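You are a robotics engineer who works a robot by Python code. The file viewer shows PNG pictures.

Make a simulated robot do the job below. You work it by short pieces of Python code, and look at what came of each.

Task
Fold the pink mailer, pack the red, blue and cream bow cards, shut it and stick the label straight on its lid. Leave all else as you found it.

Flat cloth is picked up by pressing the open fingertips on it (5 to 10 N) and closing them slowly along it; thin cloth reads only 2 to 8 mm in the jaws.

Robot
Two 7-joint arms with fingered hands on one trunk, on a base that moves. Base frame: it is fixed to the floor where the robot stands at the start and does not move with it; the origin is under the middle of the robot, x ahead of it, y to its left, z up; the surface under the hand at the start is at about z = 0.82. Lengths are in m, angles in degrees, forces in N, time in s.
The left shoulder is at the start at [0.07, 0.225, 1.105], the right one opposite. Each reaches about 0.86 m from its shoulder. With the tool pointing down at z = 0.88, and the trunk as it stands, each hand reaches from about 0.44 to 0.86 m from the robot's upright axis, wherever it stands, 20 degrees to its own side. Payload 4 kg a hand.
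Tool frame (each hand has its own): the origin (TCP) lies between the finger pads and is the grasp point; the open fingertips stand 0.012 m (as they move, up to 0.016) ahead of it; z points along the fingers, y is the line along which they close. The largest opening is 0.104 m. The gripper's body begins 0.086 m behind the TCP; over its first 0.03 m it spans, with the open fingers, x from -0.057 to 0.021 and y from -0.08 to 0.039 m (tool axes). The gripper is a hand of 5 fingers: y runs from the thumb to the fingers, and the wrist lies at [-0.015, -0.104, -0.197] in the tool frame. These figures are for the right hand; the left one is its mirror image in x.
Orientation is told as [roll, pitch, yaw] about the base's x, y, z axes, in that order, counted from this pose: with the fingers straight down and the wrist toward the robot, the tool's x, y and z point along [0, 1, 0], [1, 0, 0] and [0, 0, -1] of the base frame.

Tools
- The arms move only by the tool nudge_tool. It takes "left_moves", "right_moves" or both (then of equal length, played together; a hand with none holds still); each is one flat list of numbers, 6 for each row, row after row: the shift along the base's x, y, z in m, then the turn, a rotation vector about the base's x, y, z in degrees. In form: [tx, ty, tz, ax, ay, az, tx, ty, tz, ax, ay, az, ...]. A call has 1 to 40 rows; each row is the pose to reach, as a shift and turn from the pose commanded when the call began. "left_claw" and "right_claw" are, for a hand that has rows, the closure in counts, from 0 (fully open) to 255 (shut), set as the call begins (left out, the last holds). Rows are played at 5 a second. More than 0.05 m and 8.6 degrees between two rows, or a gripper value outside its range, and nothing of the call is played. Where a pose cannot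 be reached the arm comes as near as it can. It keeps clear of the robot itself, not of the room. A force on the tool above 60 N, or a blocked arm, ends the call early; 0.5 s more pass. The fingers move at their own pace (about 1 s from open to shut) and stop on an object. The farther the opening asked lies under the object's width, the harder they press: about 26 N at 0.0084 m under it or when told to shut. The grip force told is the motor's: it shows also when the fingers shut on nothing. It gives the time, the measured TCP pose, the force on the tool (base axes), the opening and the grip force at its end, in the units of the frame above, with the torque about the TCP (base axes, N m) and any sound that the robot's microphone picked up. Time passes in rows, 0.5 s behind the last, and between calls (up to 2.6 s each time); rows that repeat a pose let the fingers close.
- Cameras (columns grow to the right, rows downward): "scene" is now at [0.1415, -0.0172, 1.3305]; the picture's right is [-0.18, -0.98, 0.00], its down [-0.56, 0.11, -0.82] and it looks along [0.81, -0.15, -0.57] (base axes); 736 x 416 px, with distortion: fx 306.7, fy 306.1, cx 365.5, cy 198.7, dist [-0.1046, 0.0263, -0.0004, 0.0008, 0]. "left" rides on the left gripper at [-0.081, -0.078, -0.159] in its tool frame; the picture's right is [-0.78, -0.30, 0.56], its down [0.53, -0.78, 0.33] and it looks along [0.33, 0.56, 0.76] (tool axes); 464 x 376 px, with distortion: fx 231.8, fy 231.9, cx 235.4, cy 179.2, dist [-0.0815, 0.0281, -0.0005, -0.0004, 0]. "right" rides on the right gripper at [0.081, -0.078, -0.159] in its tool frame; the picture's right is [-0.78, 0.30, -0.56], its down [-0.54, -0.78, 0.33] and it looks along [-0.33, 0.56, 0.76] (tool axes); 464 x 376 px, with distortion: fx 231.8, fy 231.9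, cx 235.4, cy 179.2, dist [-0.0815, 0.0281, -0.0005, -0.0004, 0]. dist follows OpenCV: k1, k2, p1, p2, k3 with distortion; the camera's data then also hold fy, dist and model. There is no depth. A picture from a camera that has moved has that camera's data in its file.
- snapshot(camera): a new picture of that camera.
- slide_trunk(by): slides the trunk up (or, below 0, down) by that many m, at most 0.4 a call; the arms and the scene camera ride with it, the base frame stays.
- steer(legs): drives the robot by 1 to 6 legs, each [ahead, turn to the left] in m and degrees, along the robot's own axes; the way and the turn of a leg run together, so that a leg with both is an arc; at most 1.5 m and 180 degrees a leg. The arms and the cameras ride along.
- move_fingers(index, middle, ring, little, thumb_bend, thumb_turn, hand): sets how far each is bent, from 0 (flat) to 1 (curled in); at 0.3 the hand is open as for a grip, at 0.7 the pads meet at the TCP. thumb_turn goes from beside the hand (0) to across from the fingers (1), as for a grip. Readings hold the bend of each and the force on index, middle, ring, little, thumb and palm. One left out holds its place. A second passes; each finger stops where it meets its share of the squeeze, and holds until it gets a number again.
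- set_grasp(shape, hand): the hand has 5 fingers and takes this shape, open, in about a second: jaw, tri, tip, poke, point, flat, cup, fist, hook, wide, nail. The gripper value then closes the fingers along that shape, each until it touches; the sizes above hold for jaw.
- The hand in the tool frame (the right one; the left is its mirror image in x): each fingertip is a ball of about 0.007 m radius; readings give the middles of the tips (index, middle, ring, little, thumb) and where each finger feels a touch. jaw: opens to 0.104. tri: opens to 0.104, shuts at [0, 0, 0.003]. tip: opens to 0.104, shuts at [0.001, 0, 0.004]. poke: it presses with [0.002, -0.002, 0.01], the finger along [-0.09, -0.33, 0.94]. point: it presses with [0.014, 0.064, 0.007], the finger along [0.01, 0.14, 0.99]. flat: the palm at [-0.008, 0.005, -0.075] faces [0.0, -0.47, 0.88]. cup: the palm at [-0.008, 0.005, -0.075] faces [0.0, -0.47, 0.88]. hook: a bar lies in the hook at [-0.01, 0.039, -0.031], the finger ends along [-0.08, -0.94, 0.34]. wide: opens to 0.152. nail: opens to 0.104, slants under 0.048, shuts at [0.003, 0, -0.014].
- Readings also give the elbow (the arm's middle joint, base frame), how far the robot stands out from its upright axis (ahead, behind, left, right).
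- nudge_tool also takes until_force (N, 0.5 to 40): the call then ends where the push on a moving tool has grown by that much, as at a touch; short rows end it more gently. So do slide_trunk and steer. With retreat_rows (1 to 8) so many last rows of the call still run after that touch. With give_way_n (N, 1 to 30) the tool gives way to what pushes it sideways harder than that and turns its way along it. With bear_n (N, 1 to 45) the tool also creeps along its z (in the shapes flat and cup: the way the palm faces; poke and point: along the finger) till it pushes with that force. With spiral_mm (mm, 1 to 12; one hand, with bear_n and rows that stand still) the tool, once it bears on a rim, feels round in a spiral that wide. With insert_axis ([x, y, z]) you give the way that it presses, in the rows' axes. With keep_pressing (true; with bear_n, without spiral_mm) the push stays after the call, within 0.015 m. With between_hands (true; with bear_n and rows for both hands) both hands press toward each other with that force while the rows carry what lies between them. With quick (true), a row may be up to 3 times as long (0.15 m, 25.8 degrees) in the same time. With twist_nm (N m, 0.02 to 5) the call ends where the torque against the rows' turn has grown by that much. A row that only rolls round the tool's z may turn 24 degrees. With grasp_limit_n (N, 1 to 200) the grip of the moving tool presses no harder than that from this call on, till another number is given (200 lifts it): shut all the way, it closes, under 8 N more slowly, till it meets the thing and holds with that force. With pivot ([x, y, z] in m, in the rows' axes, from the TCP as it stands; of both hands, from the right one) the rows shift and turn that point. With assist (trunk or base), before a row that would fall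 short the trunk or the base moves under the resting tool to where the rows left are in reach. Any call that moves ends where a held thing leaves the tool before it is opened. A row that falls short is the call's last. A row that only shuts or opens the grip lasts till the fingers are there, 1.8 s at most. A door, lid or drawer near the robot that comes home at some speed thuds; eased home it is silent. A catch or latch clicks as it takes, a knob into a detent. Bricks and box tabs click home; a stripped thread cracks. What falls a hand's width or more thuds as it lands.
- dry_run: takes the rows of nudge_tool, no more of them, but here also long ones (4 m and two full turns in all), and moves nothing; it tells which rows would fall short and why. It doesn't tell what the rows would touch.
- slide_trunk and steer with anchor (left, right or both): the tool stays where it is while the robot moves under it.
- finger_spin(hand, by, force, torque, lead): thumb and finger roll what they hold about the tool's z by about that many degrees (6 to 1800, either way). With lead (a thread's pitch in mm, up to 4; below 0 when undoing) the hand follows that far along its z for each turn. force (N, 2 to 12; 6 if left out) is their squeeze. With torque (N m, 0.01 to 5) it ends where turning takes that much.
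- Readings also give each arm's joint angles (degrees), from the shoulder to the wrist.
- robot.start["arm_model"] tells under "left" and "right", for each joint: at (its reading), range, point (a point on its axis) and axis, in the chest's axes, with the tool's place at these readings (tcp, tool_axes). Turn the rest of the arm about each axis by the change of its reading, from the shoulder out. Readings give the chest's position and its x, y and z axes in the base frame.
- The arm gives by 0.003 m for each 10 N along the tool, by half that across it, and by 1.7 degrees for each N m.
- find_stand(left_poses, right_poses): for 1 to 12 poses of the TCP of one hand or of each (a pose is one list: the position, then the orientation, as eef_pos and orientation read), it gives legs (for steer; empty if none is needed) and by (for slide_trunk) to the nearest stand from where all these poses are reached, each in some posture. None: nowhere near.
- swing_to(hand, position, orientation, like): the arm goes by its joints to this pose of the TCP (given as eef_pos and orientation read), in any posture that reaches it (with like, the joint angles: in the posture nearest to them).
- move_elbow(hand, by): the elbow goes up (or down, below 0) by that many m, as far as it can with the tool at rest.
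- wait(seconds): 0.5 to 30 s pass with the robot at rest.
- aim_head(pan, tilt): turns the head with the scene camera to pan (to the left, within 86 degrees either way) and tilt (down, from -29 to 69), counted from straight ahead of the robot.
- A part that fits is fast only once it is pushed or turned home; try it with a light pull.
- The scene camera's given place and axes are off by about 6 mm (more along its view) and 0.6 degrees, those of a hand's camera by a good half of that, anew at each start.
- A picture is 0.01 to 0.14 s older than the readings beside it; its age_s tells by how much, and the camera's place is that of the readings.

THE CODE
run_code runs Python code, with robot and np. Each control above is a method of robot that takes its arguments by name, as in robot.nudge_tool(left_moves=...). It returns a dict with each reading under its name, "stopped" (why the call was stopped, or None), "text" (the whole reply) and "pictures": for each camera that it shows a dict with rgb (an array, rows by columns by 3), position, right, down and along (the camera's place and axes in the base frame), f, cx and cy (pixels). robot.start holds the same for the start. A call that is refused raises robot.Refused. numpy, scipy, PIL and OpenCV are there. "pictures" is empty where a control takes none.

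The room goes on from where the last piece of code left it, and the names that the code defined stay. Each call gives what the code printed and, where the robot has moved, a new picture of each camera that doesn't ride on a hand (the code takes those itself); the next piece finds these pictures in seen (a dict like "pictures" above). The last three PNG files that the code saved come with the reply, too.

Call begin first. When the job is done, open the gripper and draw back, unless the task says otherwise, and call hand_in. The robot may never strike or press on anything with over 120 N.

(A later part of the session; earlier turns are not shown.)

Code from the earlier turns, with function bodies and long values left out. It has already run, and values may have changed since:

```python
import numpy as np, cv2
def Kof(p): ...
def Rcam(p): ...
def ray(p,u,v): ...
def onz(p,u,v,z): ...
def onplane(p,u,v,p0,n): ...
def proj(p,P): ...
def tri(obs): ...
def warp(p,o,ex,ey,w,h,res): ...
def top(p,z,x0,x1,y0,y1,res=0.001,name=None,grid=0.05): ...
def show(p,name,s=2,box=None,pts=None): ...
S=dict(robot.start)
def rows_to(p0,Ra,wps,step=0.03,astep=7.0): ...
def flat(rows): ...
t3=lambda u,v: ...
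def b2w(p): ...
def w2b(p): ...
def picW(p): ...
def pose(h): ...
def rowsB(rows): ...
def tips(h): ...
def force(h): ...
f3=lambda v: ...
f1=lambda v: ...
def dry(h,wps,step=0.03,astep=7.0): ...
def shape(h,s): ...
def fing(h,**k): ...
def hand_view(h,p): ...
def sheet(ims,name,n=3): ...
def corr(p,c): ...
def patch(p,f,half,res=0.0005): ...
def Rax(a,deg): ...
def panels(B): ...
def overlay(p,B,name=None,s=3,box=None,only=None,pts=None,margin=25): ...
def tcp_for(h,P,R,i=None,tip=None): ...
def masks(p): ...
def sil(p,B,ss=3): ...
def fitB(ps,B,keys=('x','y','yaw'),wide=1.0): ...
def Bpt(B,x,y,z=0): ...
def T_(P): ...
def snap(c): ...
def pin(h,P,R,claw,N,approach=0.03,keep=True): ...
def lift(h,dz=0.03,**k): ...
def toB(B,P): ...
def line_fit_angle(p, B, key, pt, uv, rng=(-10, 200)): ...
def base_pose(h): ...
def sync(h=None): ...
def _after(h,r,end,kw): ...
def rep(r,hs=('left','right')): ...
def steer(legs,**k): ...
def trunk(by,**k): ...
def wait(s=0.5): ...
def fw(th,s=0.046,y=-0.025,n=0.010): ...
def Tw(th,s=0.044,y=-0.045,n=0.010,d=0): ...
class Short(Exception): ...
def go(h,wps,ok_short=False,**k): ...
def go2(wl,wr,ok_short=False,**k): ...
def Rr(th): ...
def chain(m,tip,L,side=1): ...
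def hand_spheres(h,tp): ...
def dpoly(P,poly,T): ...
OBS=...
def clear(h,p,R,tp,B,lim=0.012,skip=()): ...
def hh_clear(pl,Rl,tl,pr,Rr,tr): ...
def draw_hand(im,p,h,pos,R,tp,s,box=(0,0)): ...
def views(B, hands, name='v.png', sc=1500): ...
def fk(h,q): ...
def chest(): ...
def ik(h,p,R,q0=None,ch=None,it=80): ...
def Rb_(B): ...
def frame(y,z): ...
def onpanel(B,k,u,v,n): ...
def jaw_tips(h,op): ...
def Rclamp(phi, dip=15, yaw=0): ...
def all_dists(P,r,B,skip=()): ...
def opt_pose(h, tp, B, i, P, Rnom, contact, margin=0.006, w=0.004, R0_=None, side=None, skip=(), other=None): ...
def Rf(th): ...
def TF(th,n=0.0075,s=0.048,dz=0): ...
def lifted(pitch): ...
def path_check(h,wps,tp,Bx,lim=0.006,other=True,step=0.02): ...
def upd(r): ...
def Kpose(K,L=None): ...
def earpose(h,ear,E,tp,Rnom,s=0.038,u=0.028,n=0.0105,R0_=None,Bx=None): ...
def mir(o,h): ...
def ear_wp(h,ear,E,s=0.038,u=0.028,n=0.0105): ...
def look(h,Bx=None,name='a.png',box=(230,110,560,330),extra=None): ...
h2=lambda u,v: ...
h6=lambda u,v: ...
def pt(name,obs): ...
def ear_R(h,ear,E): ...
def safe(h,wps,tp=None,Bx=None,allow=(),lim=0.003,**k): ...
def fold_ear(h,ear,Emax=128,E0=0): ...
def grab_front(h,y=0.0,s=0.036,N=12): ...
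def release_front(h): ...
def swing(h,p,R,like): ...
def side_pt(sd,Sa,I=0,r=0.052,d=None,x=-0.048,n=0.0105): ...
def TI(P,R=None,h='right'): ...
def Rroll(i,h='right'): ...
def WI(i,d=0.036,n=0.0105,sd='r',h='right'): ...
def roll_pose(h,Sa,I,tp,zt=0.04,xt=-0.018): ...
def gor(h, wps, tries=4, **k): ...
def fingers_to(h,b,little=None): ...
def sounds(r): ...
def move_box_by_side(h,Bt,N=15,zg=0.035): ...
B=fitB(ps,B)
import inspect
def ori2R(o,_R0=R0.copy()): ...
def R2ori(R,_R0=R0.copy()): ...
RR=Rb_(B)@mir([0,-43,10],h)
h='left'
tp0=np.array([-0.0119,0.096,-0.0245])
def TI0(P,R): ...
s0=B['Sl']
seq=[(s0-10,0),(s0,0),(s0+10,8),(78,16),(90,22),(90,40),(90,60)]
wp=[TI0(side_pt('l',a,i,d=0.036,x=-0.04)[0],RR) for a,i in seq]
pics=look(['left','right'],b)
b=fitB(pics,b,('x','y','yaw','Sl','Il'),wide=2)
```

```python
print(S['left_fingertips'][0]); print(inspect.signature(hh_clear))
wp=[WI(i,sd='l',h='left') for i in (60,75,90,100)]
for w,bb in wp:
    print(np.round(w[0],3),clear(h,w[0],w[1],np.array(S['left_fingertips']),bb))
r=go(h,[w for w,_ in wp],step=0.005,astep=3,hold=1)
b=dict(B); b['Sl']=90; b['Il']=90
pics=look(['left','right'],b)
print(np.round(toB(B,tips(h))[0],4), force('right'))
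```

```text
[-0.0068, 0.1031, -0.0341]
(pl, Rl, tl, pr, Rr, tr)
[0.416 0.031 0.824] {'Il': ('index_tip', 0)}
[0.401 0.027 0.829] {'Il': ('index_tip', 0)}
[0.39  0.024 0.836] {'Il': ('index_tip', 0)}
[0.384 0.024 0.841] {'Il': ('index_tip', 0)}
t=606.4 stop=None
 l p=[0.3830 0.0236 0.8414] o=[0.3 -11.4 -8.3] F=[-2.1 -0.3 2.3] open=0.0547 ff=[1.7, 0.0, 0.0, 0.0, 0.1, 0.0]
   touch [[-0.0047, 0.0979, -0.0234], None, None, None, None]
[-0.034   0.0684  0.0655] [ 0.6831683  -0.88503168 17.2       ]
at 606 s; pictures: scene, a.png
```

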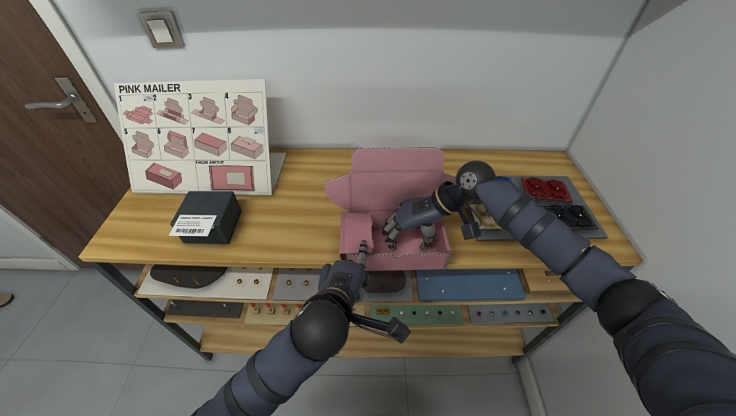

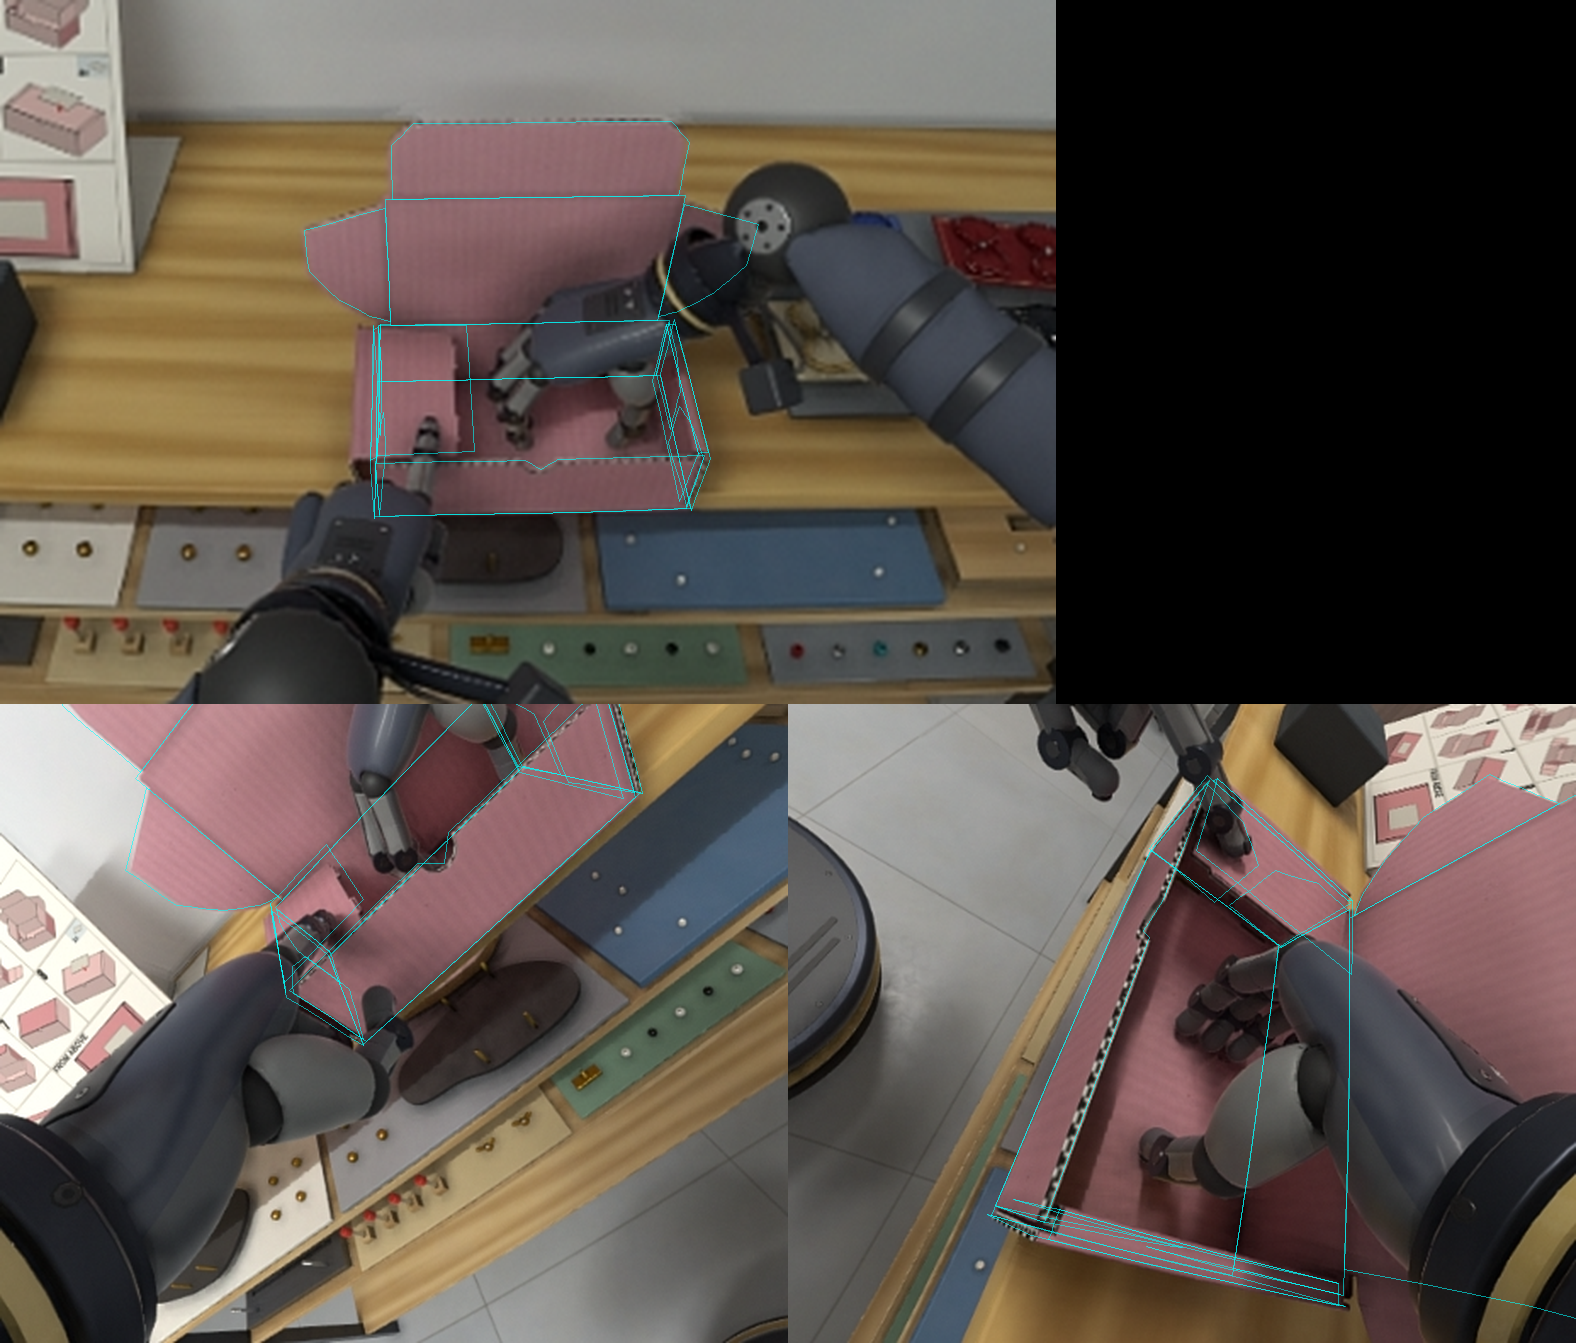

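```python
p_,R_=base_pose(h)
r=go(h,[(p_+[0,0.004,0.03],R_),(p_+[-0.01,0.02,0.07],R_),(p_+[-0.02,0.09,0.09],R_)],step=0.008,hold=1)
b=dict(B); b['Sl']=69; b['Il']=72
pics=look(['left','right'],b)
b=fitB(pics,b,('x','y','yaw','Sl','Il'),wide=2)
b=fitB(pics,b,('x','y','yaw','Sl','Il'),wide=1)
pics=look(['left','right'],b)
```

```text
t=610.9 stop=None
 l p=[0.3648 0.1072 0.9295] o=[0.2 -11.1 -8.2] F=[0.3 -0.3 -0.1] open=0.0514 ff=[0.1, 0.0, 0.1, 0.0, 0.0, 0.0]
  left hand out of reach, approached as far as the arm can: row 20 (row 20: joint 4 at its end (1 is at the shoulder); short by 0.007 m and 0.0 degrees)
Traceback (most recent call last):
  File "code100", line 2, in <module>
    r=go(h,[(p_+[0,0.004,0.03],R_),(p_+[-0.01,0.02,0.07],R_),(p_+[-0.02,0.09,0.09],R_)],step=0.008,hold=1)
  File "code33", line 6, in go
    if 'out of reach' in r['text'] and not ok_short: raise Short(h)
                                                     ^^^^^^^^^^^^^^
Short: left
at 611 s; pictures: scene
```

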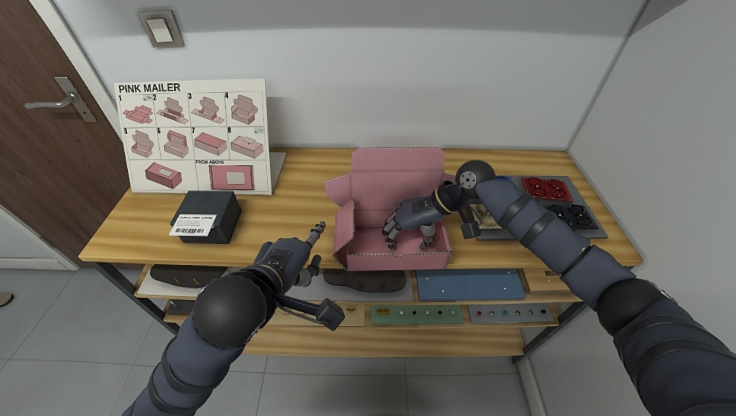

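```python
sync(h)
b=dict(B); b['Sl']=69; b['Il']=72
pics=look(['left','right'],b)
b=fitB(pics,b,('x','y','yaw','Sl','Il'),wide=2)
b=fitB(pics,b,('x','y','yaw','Sl','Il'),wide=1)
pics=look(['left','right'],b)
```

```text
fit {'x': 0.5088, 'y': -0.0621, 'yaw': 1.8688, 'Sl': 67.0162, 'Il': 65.2143} cost 9073
fit {'x': 0.5089, 'y': -0.0621, 'yaw': 1.8785, 'Sl': 67.0109, 'Il': 64.8324} cost 9068
at 611 s; pictures: a.png
```

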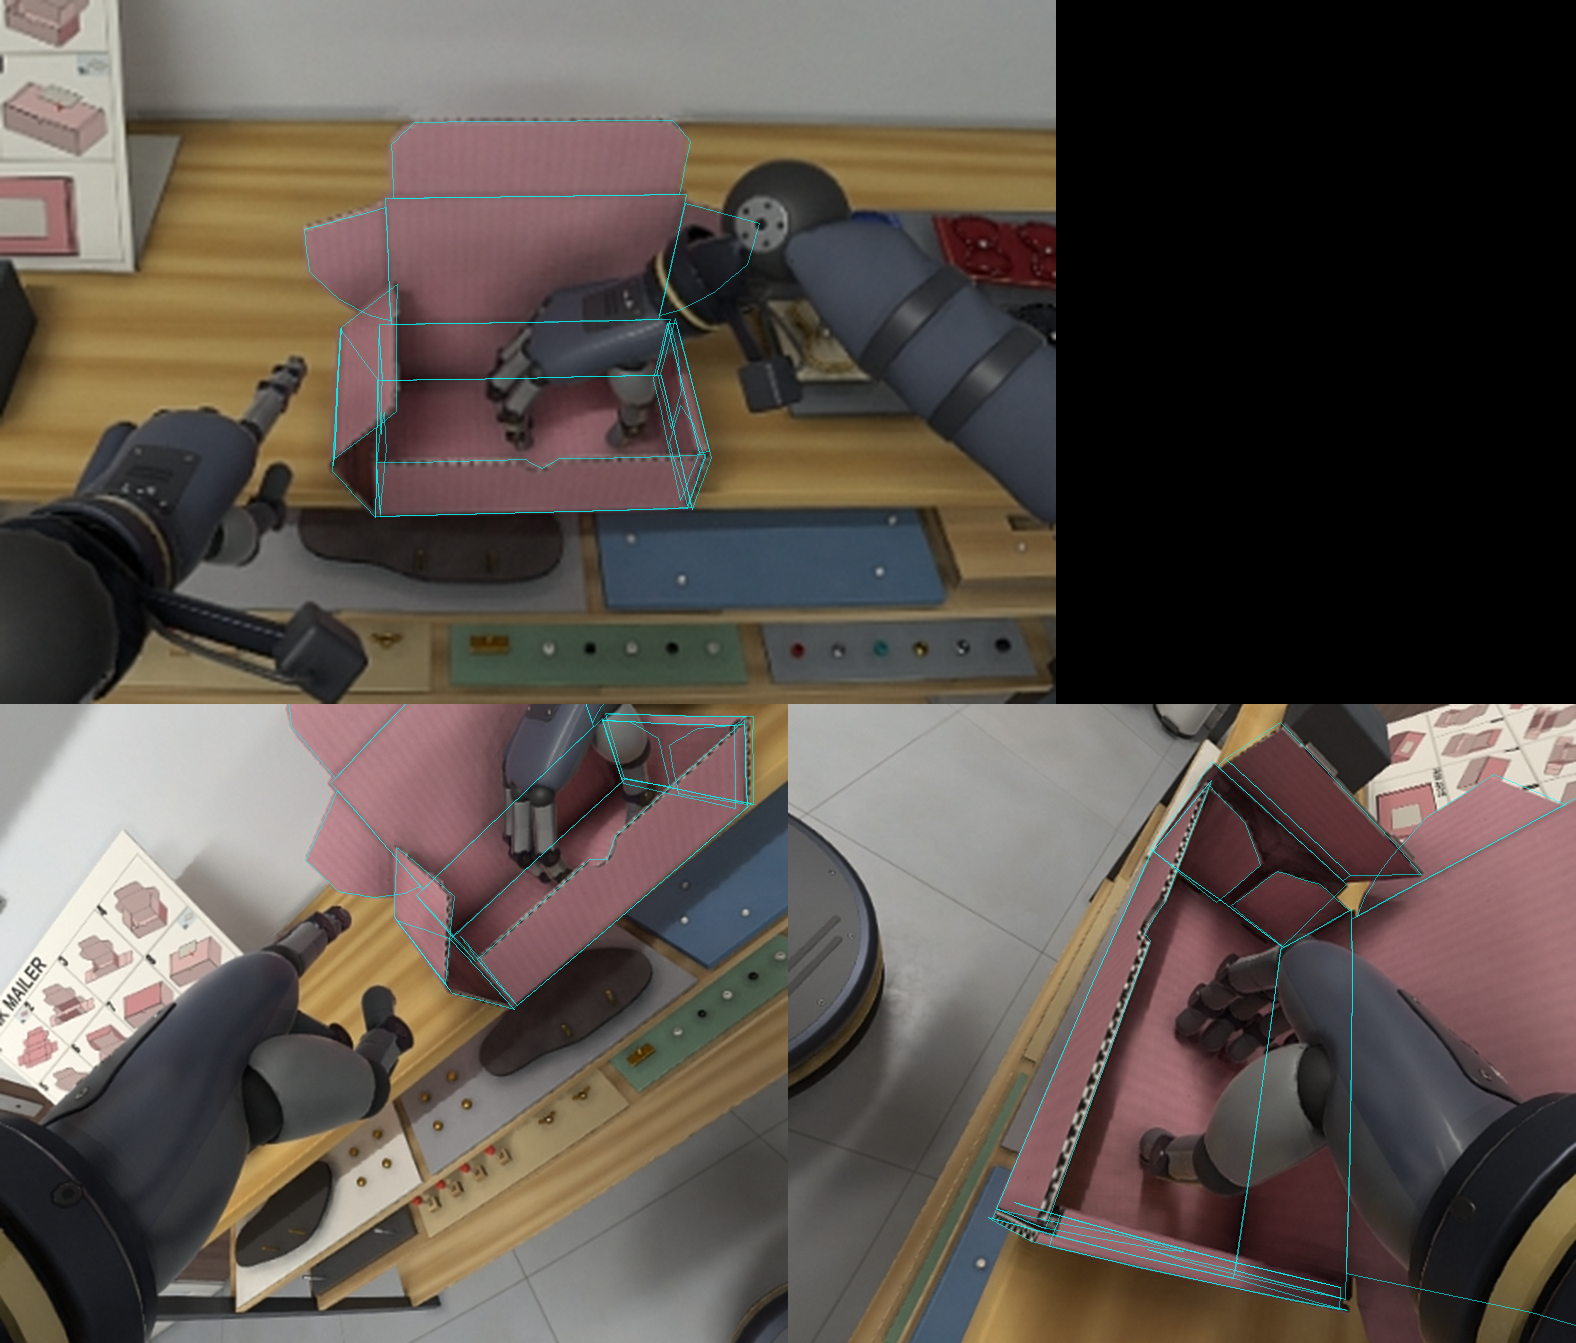

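```python
B.update(b)
print(OBS.keys() if isinstance(OBS,dict) else OBS)
go(h,[(np.array([0.42,0.17,0.96]),Rb_(B)@mir([0,-15,30],h))],quiet=True)
shape(h,'jaw'); fing(h,index=.4,middle=.4,ring=.4,little=.4,thumb_bend=.62,thumb_turn=1); wait(0.5)
tpl=np.array(S['left_fingertips']); print(tpl)
RP=[roll_pose(h,90,I,tpl,zt) for I,zt in [(75,.046),(95,.042),(110,.04),(125,.036)]]
pr,Rr=pose('right'); tr=np.array(S['right_fingertips'])
for x_ in RP:
    print(np.round(x_[0],3),x_[2],round(x_[3],3),round(x_[4],4),clear(h,x_[0],x_[1],tpl,x_[5]),hh_clear(x_[0],x_[1],tpl,pr,Rr,tr))
out=Rb_(B)@np.array([0,1,0.])
AP=(RP[0][0]+out*0.04+[0,0,0.025],RP[0][1])
print(clear(h,*AP,tpl,B))
print(path_check(h,[(AP[0]+out*0.02+[0,0,0.04],AP[1]),AP],tpl,B,0.01))
print(dry(h,[(AP[0]+out*0.02+[0,0,0.04],AP[1]),AP]+[(x_[0],x_[1]) for x_ in RP]))
```

```text
dict_keys(['table', 'wall', 'rwall', 'mat', 'disp', 'card0', 'card1', 'card2', 'card3'])
[[-0.0058  0.0452  0.0038]
 [ 0.0107  0.046   0.0044]
 [ 0.0279  0.0461 -0.0001]
 [ 0.0416  0.0446 -0.0128]
 [-0.0004 -0.0176  0.0027]]
[0.488 0.046 0.883] -43.0 0.037 0.0001 {'EFl': ('thumb_tip', 6), 'Sl': ('thumb_tip', 0), 'Il': ('middle_tip', 0)} ('middle_tip', 'middle', 49)
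[0.488 0.043 0.877] -32.5 0.038 0.0001 {'EFl': ('thumb_tip', 6), 'Sl': ('thumb_tip', 0), 'Il': ('index_tip', 0)} ('ring_tip', 'middle', 38)
[0.488 0.041 0.872] -22.0 0.042 0.0001 {'EFl': ('thumb_tip', 6), 'Sl': ('thumb_tip', 0), 'Il': ('index_tip', 0)} ('ring_tip', 'middle', 29)
[0.488 0.04  0.865] -11.5 0.049 0.0001 {'EFl': ('thumb_tip', 6), 'Sl': ('thumb_tip', 0), 'Il': ('index_tip', 0)} ('ring_tip', 'middle', 21)
{'Il': ('middle_tip', 6)}
{'Il': ('middle_tip', 6, 13)}
every row is in reach
at 615 s; pictures: scene
```

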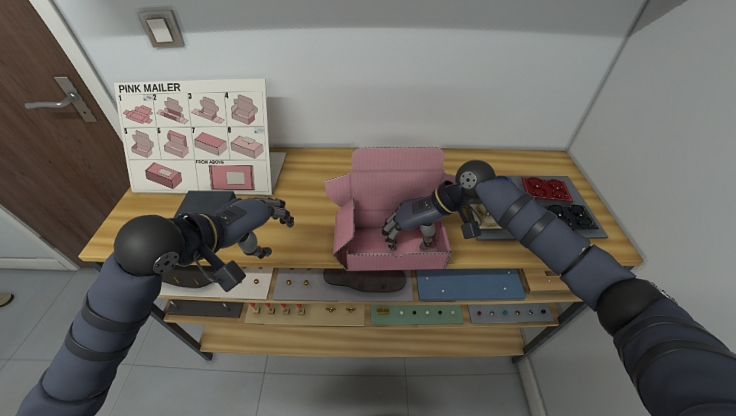

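```python
safe(h,[(AP[0]+out*0.02+[0,0,0.04],AP[1]),AP],tp=tpl,quiet=True)
r=gor(h,[(x_[0],x_[1]) for x_ in RP[:2]],step=0.005,astep=3)
b=dict(B); b['Sl']=90; b['Il']=95
pics=look(['left','right'],b)
print(np.round(toB(B,tips(h)),4), force('right'))
```

```text
t=620.0 stop=None
 l p=[0.4871 0.0468 0.8815] o=[-0.1 -42.7 -88.0] F=[0.5 1.2 0.1] open=0.0489 ff=[0.3, 0.0, 0.1, 0.0, 0.5, 0.0]
   touch [[-0.0062, 0.0442, 0.0099], None, None, None, [-0.0008, -0.0119, 0.007]]
t=620.7 stop=stopped in row 1 (left hand): the held thing left the tool; the commanded pose is now the measured one
 l p=[0.4876 0.0463 0.8814] o=[0.1 -42.8 -88.3] F=[0.8 0.6 0.5] open=0.0474 ff=[0.0, 0.5, 0.0, 0.0, 0.3, 0.0]
   touch [None, [0.0097, 0.0463, 0.0116], None, None, [-0.0001, -0.0093, 0.0053]]
t=622.0 stop=stopped in row 4 (left hand): the held thing left the tool; the commanded pose is now the measured one
 l p=[0.4878 0.0435 0.8796] o=[0.2 -36.2 -88.2] F=[0.2 0.1 0.8] open=0.0464 ff=[0.2, 0.6, 0.0, 0.0, 0.0, 0.1]
   touch [None, [0.0097, 0.049, 0.0118], None, None, None]
t=622.9 stop=None
 l p=[0.4892 0.0466 0.8772] o=[0.0 -32.7 -88.2] F=[1.1 -0.2 0.3] open=0.0453 ff=[0.1, 0.5, 0.1, 0.0, 0.0, 0.0]
   touch [None, [0.0092, 0.0477, 0.0123], None, None, None]
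[[-0.0227  0.0695  0.0745]
 [-0.0067  0.0675  0.0754]
 [ 0.0117  0.0705  0.0792]
 [ 0.0271  0.0773  0.0908]
 [-0.0182  0.122   0.0472]] [-0.90428388 -0.58503903 16.8       ]
at 623 s; pictures: scene, a.png
```

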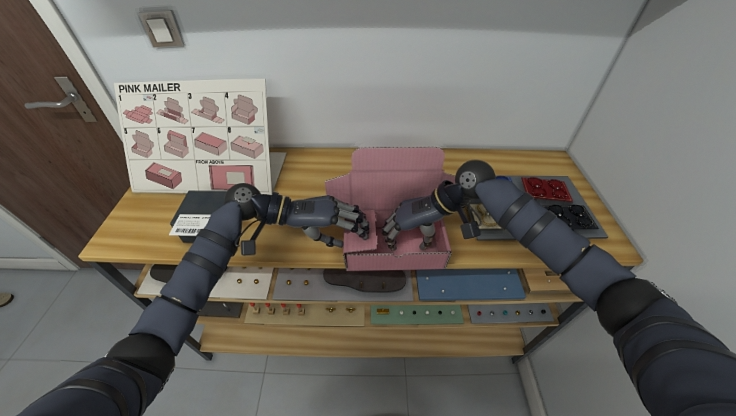

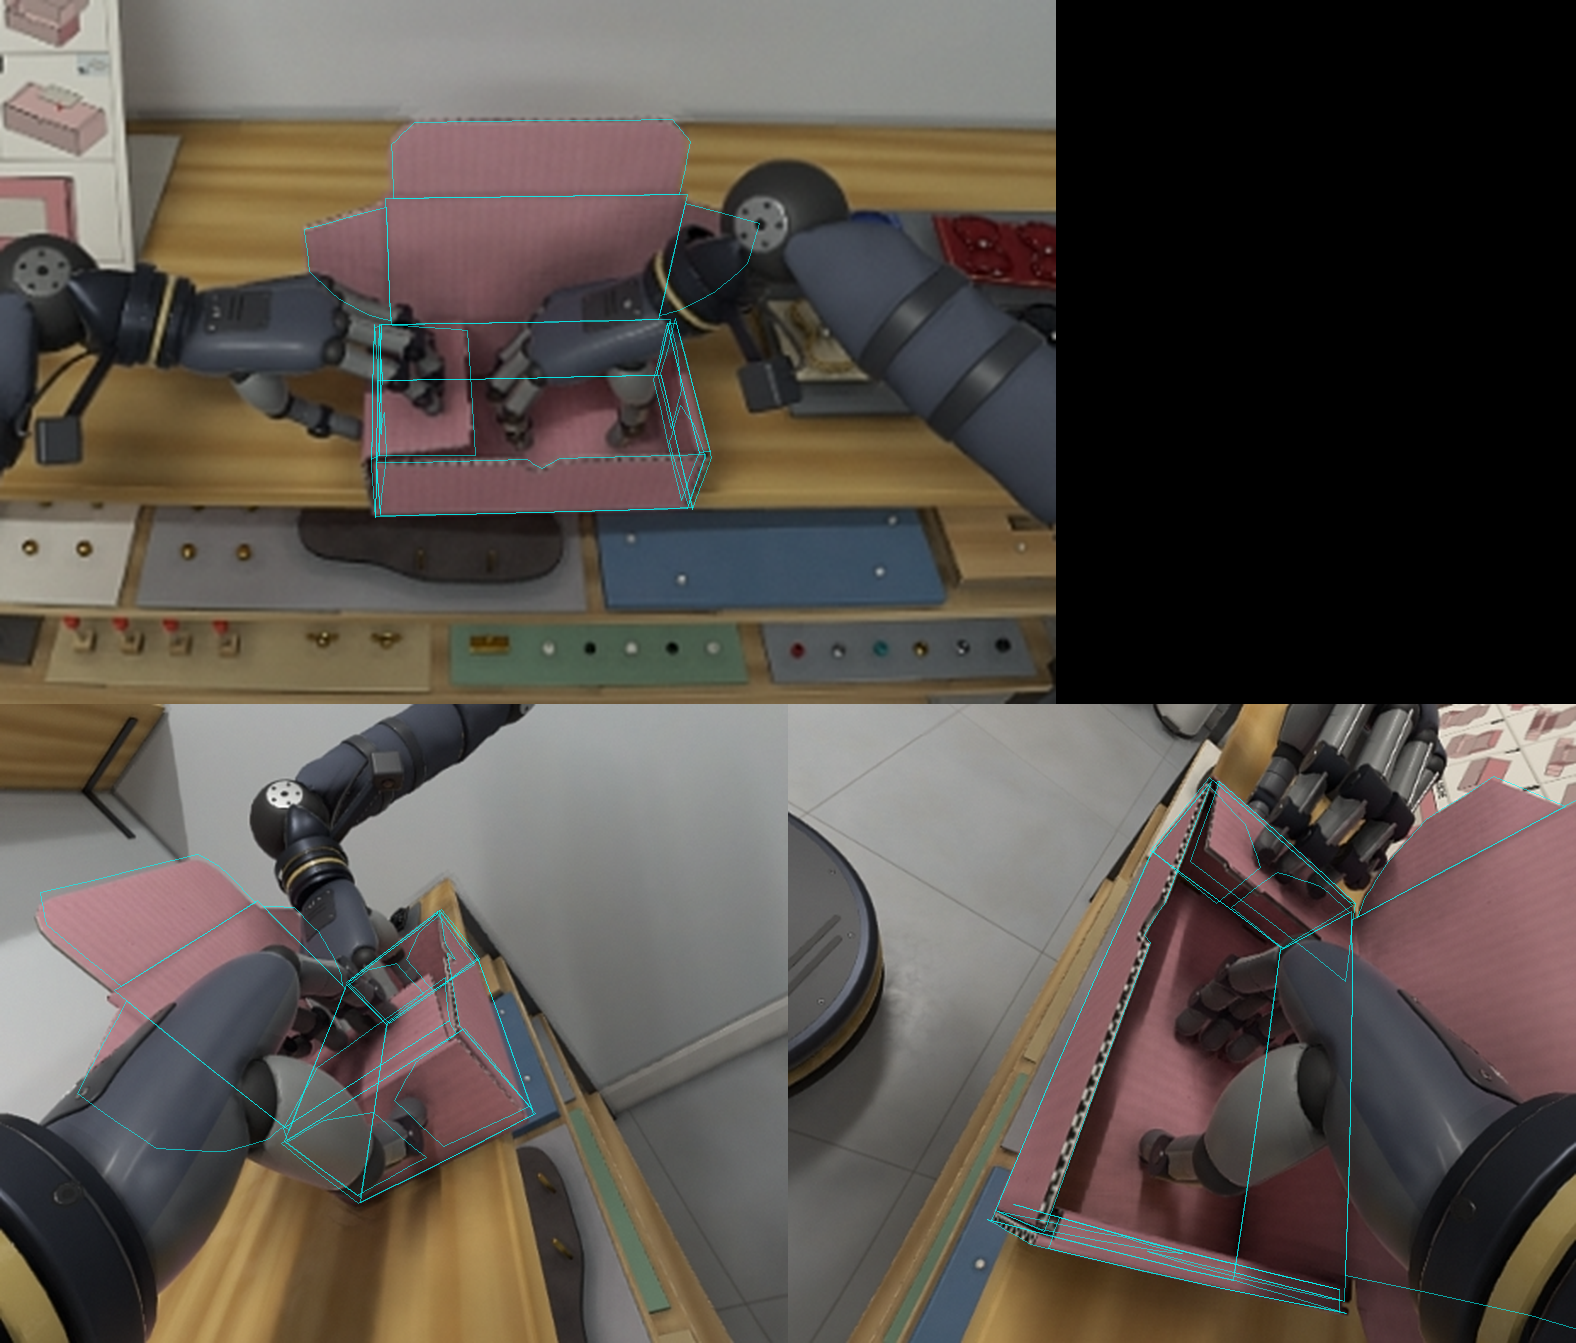

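```python
r=gor(h,[(x_[0],x_[1]) for x_ in RP[1:]],step=0.005,astep=3,tries=5)
print(np.round(toB(B,tips(h)),4), force('right'))
r=fingers_to(h,0.48)
b=dict(B); b['Sl']=90; b['Il']=135
pics=look(['left','right'],b)
```

```text
t=623.7 stop=None
 l p=[0.4890 0.0464 0.8772] o=[0.0 -32.8 -88.2] F=[0.3 -0.1 1.1] Fm=[-0.1 0.1 0.5] open=0.0473 ff=[0.0, 0.9, 0.0, 0.0, 0.0, 0.0]
   touch [None, [0.0113, 0.0479, 0.0117], None, None, None]
t=625.0 stop=None
 l p=[0.4890 0.0419 0.8717] o=[-0.4 -22.2 -88.1] F=[0.0 -0.1 1.4] open=0.0466 ff=[1.0, 0.0, 0.0, 0.0, 0.1, 0.1]
   touch [[-0.0061, 0.0436, 0.0086], None, None, None, None]
t=626.3 stop=None
 l p=[0.4885 0.0419 0.8646] o=[-0.1 -11.7 -88.1] F=[0.4 -0.7 2.2] open=0.0488 ff=[0.0, 1.6, 0.0, 0.0, 0.0, 0.0]
   touch [None, [0.0123, 0.0436, 0.0098], None, None, None]
[[-0.022   0.0557  0.047 ]
 [-0.0056  0.0577  0.0475]
 [ 0.0109  0.0595  0.051 ]
 [ 0.0263  0.0618  0.0643]
 [-0.0191  0.119   0.0396]] [ 0.48877805 -0.41363755 17.5       ]
t=627.6 stop=None
 l p=[0.4890 0.0408 0.8647] o=[-0.1 -11.7 -88.2] F=[0.1 -3.3 1.4] Fm=[0.2 -2.5 1.3] open=0.0349 ff=[0.7, 2.0, 0.0, 0.1, 0.0, 0.0]
   touch [[-0.0063, 0.0295, 0.0083], [0.0121, 0.0337, 0.0097], None, None, None]
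[[-0.0234, 0.0686, 0.0448], [-0.0065, 0.0687, 0.0454], [-0.0185, 0.1179, 0.0397]]
at 628 s; pictures: scene, a.png
```

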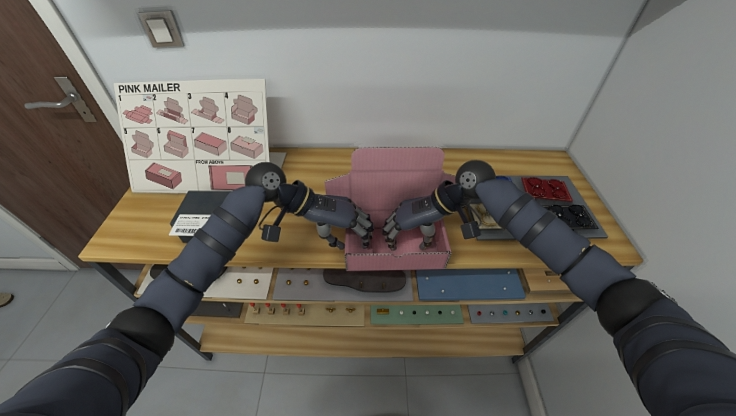

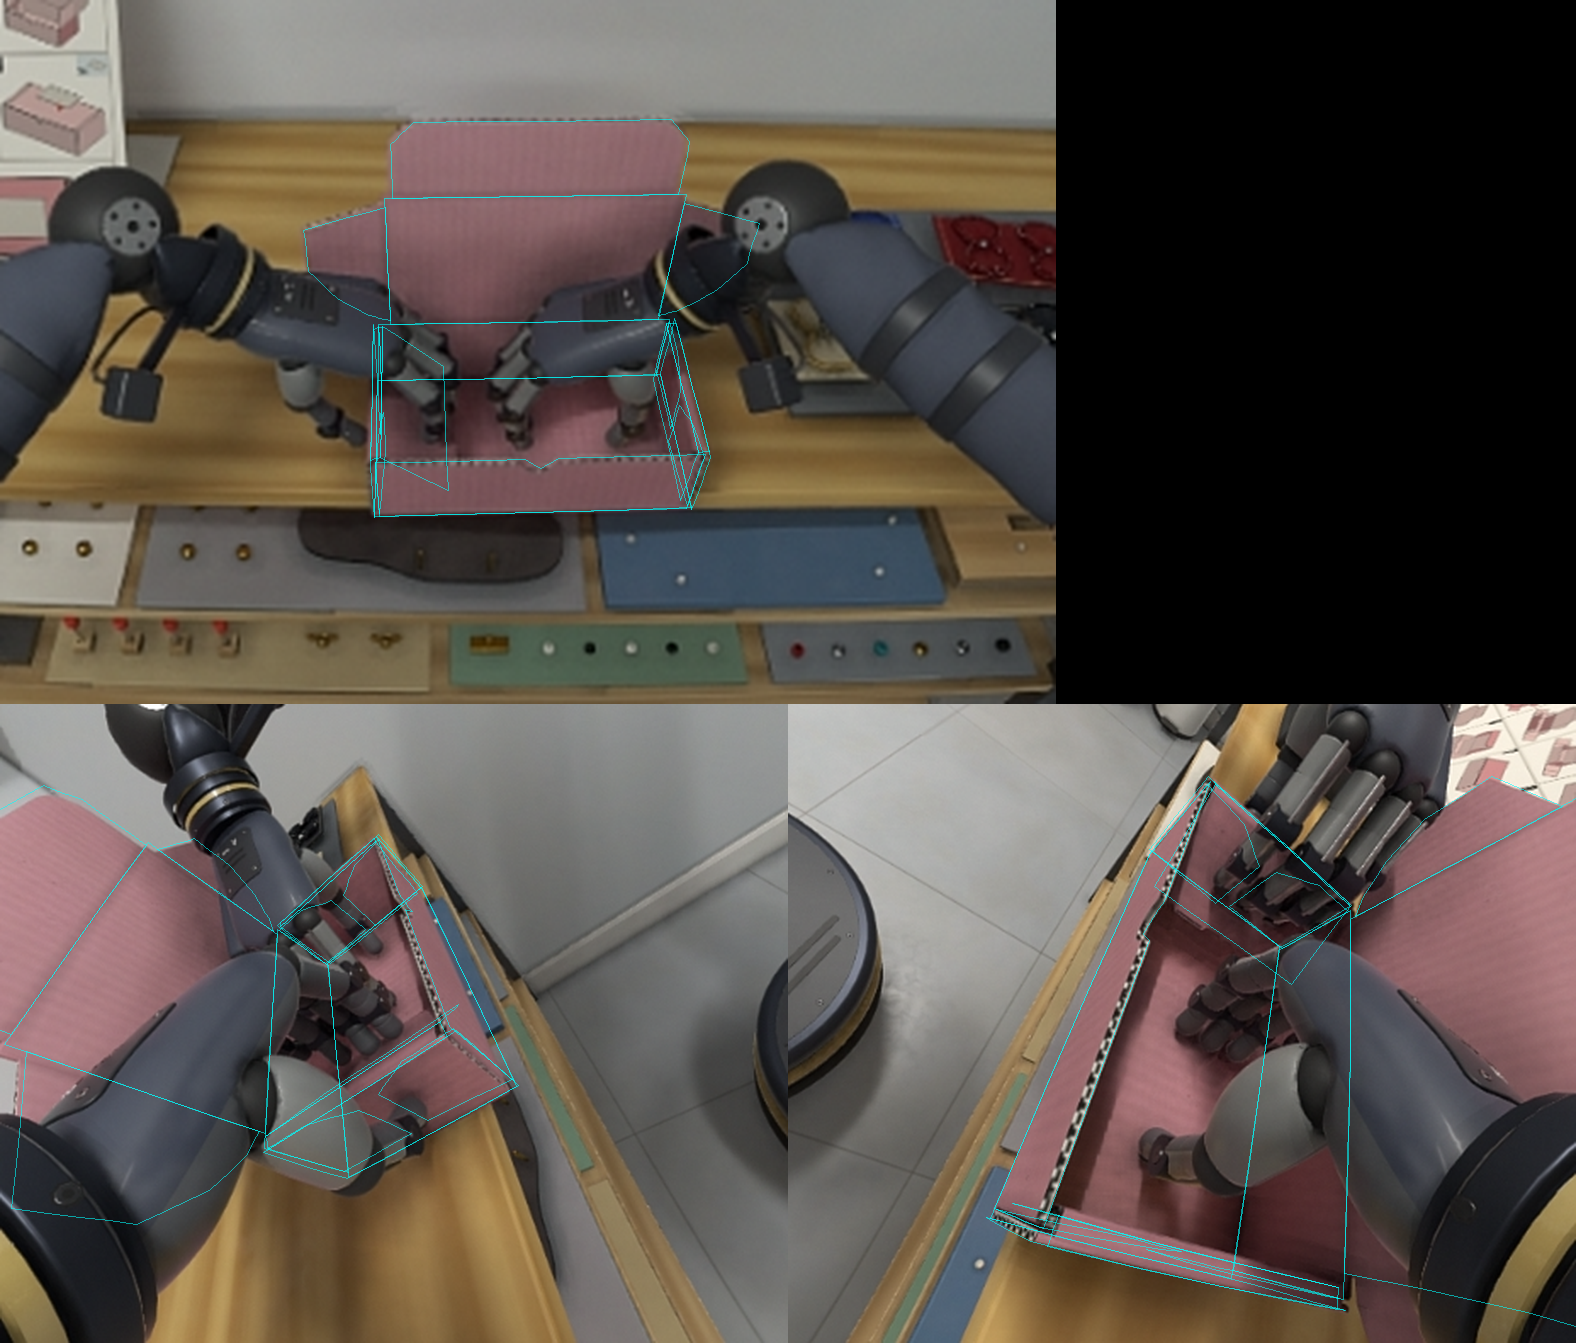

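```python
tp=np.array(S['left_fingertips'])
R_=Rb_(B)@mir([0,-2,90],h); P_=Bpt(B,-0.018,0.1185,0.029)-R_@tp[4]
pr,Rr=pose('right'); tr=np.array(S['right_fingertips'])
b=dict(B); b['Sl']=90; b['Il']=150
print(clear(h,P_,R_,tp,b),hh_clear(P_,R_,tp,pr,Rr,tr))
r=gor(h,[(P_,R_)],step=0.004,astep=3,tries=5)
r=fingers_to(h,0.56); sounds(r)
r=fingers_to(h,0.64); sounds(r)
b['Il']=170
pics=look(['left','right'],b)
```

```text
{'EFl': ('thumb_tip', 5), 'Sl': ('thumb_tip', -1), 'Il': ('index_tip', -1)} ('middle', 'middle', 21)
t=629.0 stop=None
 l p=[0.4903 0.0403 0.8530] o=[-0.3 -2.2 -88.0] F=[-0.6 -0.7 2.5] open=0.0355 ff=[0.0, 2.2, 0.1, 0.1, 0.0, 0.1]
   touch [None, [0.0111, 0.028, 0.006], None, None, None]
t=630.2 stop=None
 l p=[0.4899 0.0408 0.8521] o=[-0.3 -2.3 -88.1] F=[0.5 -3.9 1.2] Fm=[-0.3 -2.7 0.6] open=0.0233 ff=[0.4, 3.0, 0.0, 0.0, 0.0, 0.1]
   touch [[-0.0051, 0.0178, 0.0067], [0.0104, 0.0184, 0.007], None, None, None]
[[-0.0207, 0.0799, 0.0261], [-0.0047, 0.0796, 0.0249], [-0.0189, 0.1176, 0.0297]]
t=631.5 stop=None
 l p=[0.4885 0.0392 0.8523] o=[-0.2 -2.4 -88.2] F=[-0.3 -6.6 0.1] Fm=[0.9 -6.9 1.1] open=0.0193 ff=[4.0, 2.8, 4.1, 0.0, 4.9, 0.1]
   touch [[-0.0078, 0.0109, 0.0054], [0.0119, 0.0112, 0.0057], [0.0273, 0.009, 0.0011], None, [-0.0015, -0.012, -0.0014]]
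[[-0.0253, 0.086, 0.0246], [-0.0056, 0.0862, 0.0255], [-0.0174, 0.1199, 0.0293]]
at 631 s; pictures: scene, a.png
```

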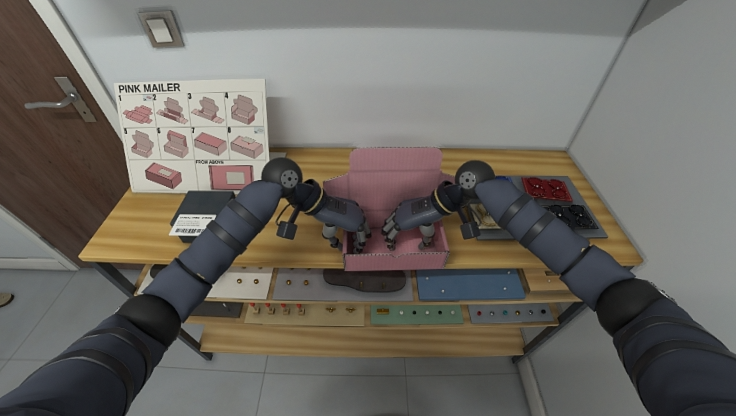

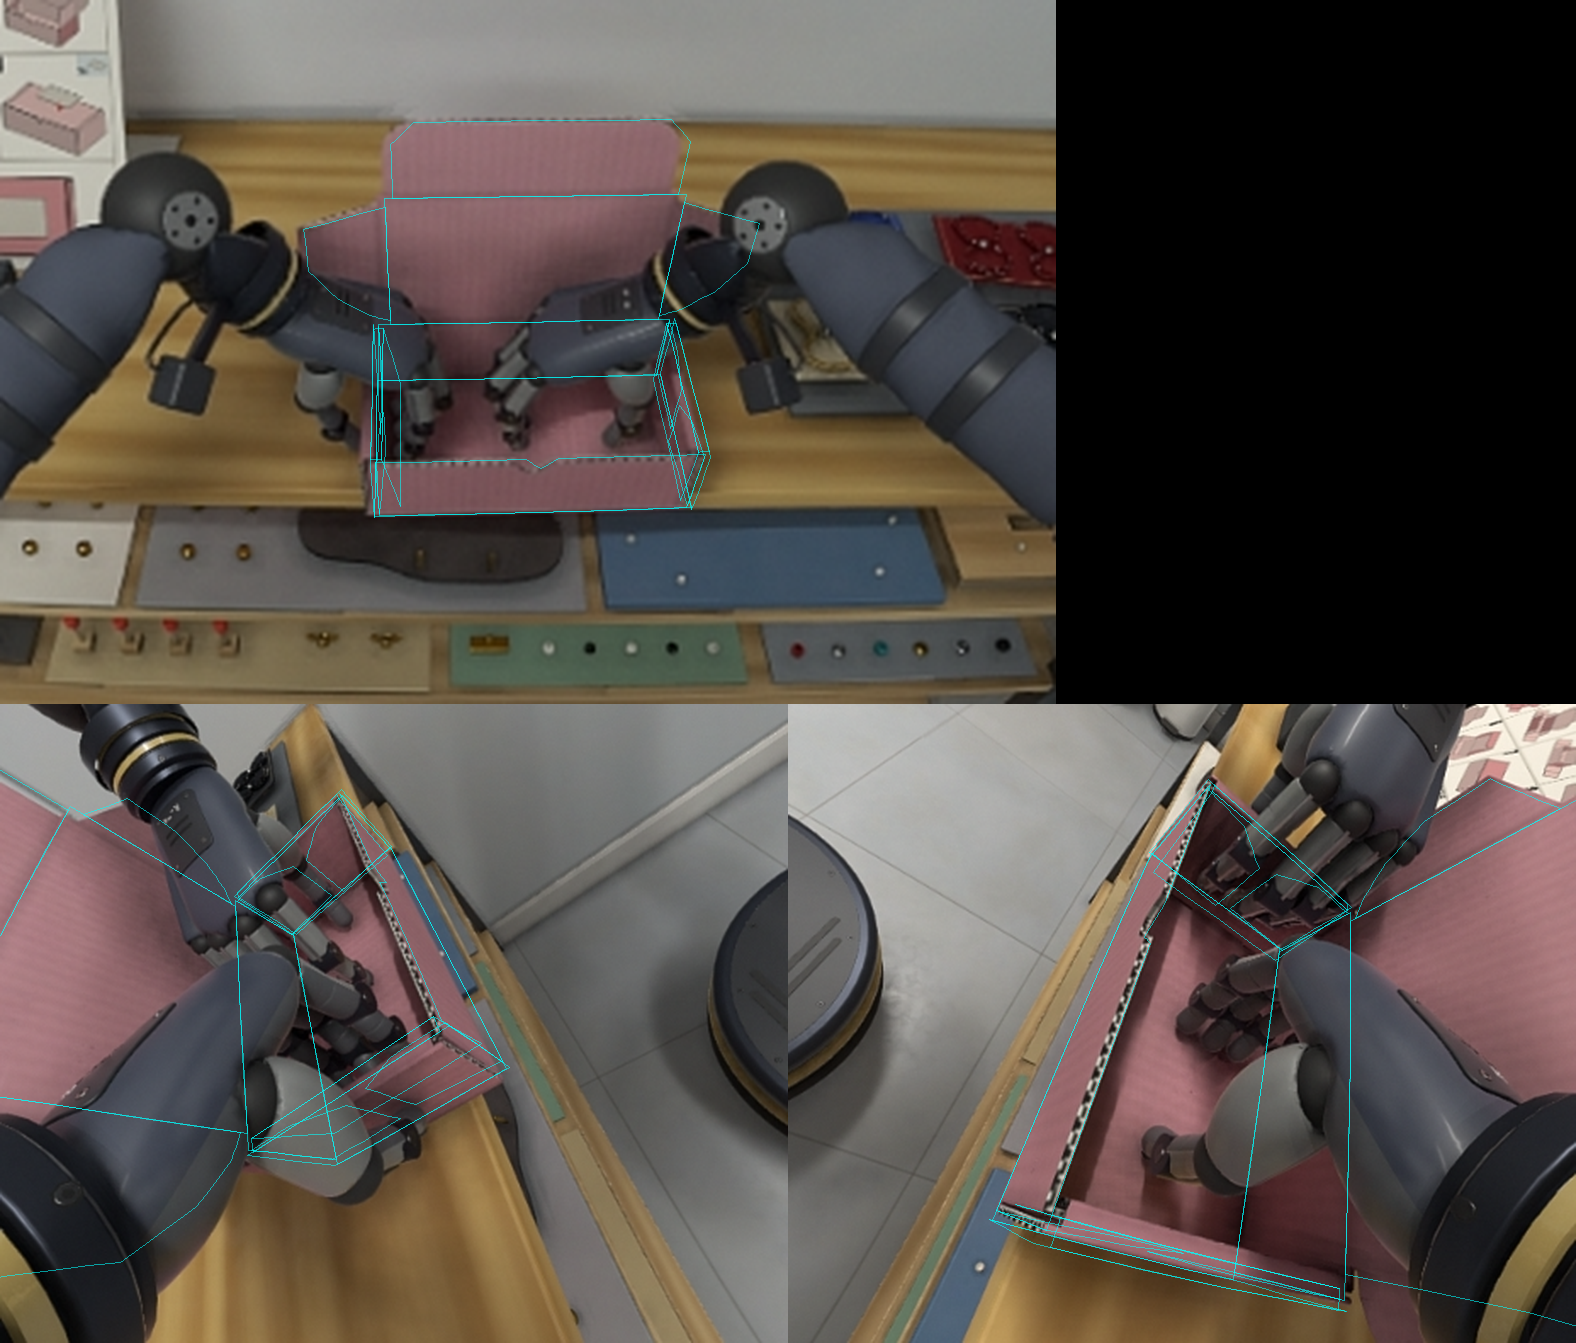

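```python
b['Il']=168
bb=fitB(pics,b,('x','y','yaw'),wide=2); bb=fitB(pics,bb,('x','y','yaw'))
B.update({k:bb[k] for k in('x','y','yaw')}); B['Sl']=90; B['Il']=170
R_=Rb_(B)@mir([0,3,90],h)
r=gor(h,[(Bpt(B,-0.012,0.098,0.021),R_)],step=0.003,astep=2,claw=182,hold=3); sounds(r)
print(np.round(toB(B,tips(h)),4))
r=gor(h,[(Bpt(B,-0.012,0.104,0.021),R_)],step=0.0015,claw=255,hold=6); sounds(r)
print(np.round(toB(B,tips(h)),4))
r=wait(0.6); sounds(r)
pics=look(['left','right'],B)
```

```text
fit {'x': 0.508, 'y': -0.0593, 'yaw': 2.0863} cost 8000
fit {'x': 0.5081, 'y': -0.0593, 'yaw': 2.0837} cost 7997
t=633.2 stop=None
 l p=[0.4918 0.0392 0.8452] o=[0.2 2.8 -87.9] F=[-1.1 -1.6 3.7] Fm=[-0.9 -1.8 2.5] open=0.0283 ff=[1.3, 2.2, 1.2, 0.1, 2.3, 0.0]
   touch [[-0.0082, 0.0148, 0.0071], [0.0126, 0.0147, 0.0071], [0.0269, 0.0125, 0.0015], None, [-0.001, -0.0118, -0.0011]]
[[-0.0211  0.079   0.0162]
 [-0.0009  0.0789  0.0166]
 [ 0.0151  0.0806  0.0209]
 [ 0.029   0.0772  0.0332]
 [-0.0145  0.1174  0.0242]]
t=635.5 stop=None
 l p=[0.4930 0.0446 0.8441] o=[0.1 2.8 -87.9] F=[1.4 -2.1 0.0] Fm=[1.0 -2.3 0.3] open=0.0088 ff=[13.0, 8.6, 0.7, 1.8, 21.3, 0.1]
   touch [[-0.0091, 0.0053, 0.0039], [0.0123, 0.0046, 0.0037], [0.0277, 0.0051, -0.0002], [0.0426, 0.0049, -0.0127], [-0.001, -0.0041, 0.0001]]
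[[-0.0206  0.0958  0.0162]
 [ 0.0005  0.0948  0.0165]
 [ 0.0167  0.093   0.0214]
 [ 0.0318  0.095   0.0327]
 [-0.0122  0.1131  0.0213]]
at 636 s; pictures: scene, a.png
```

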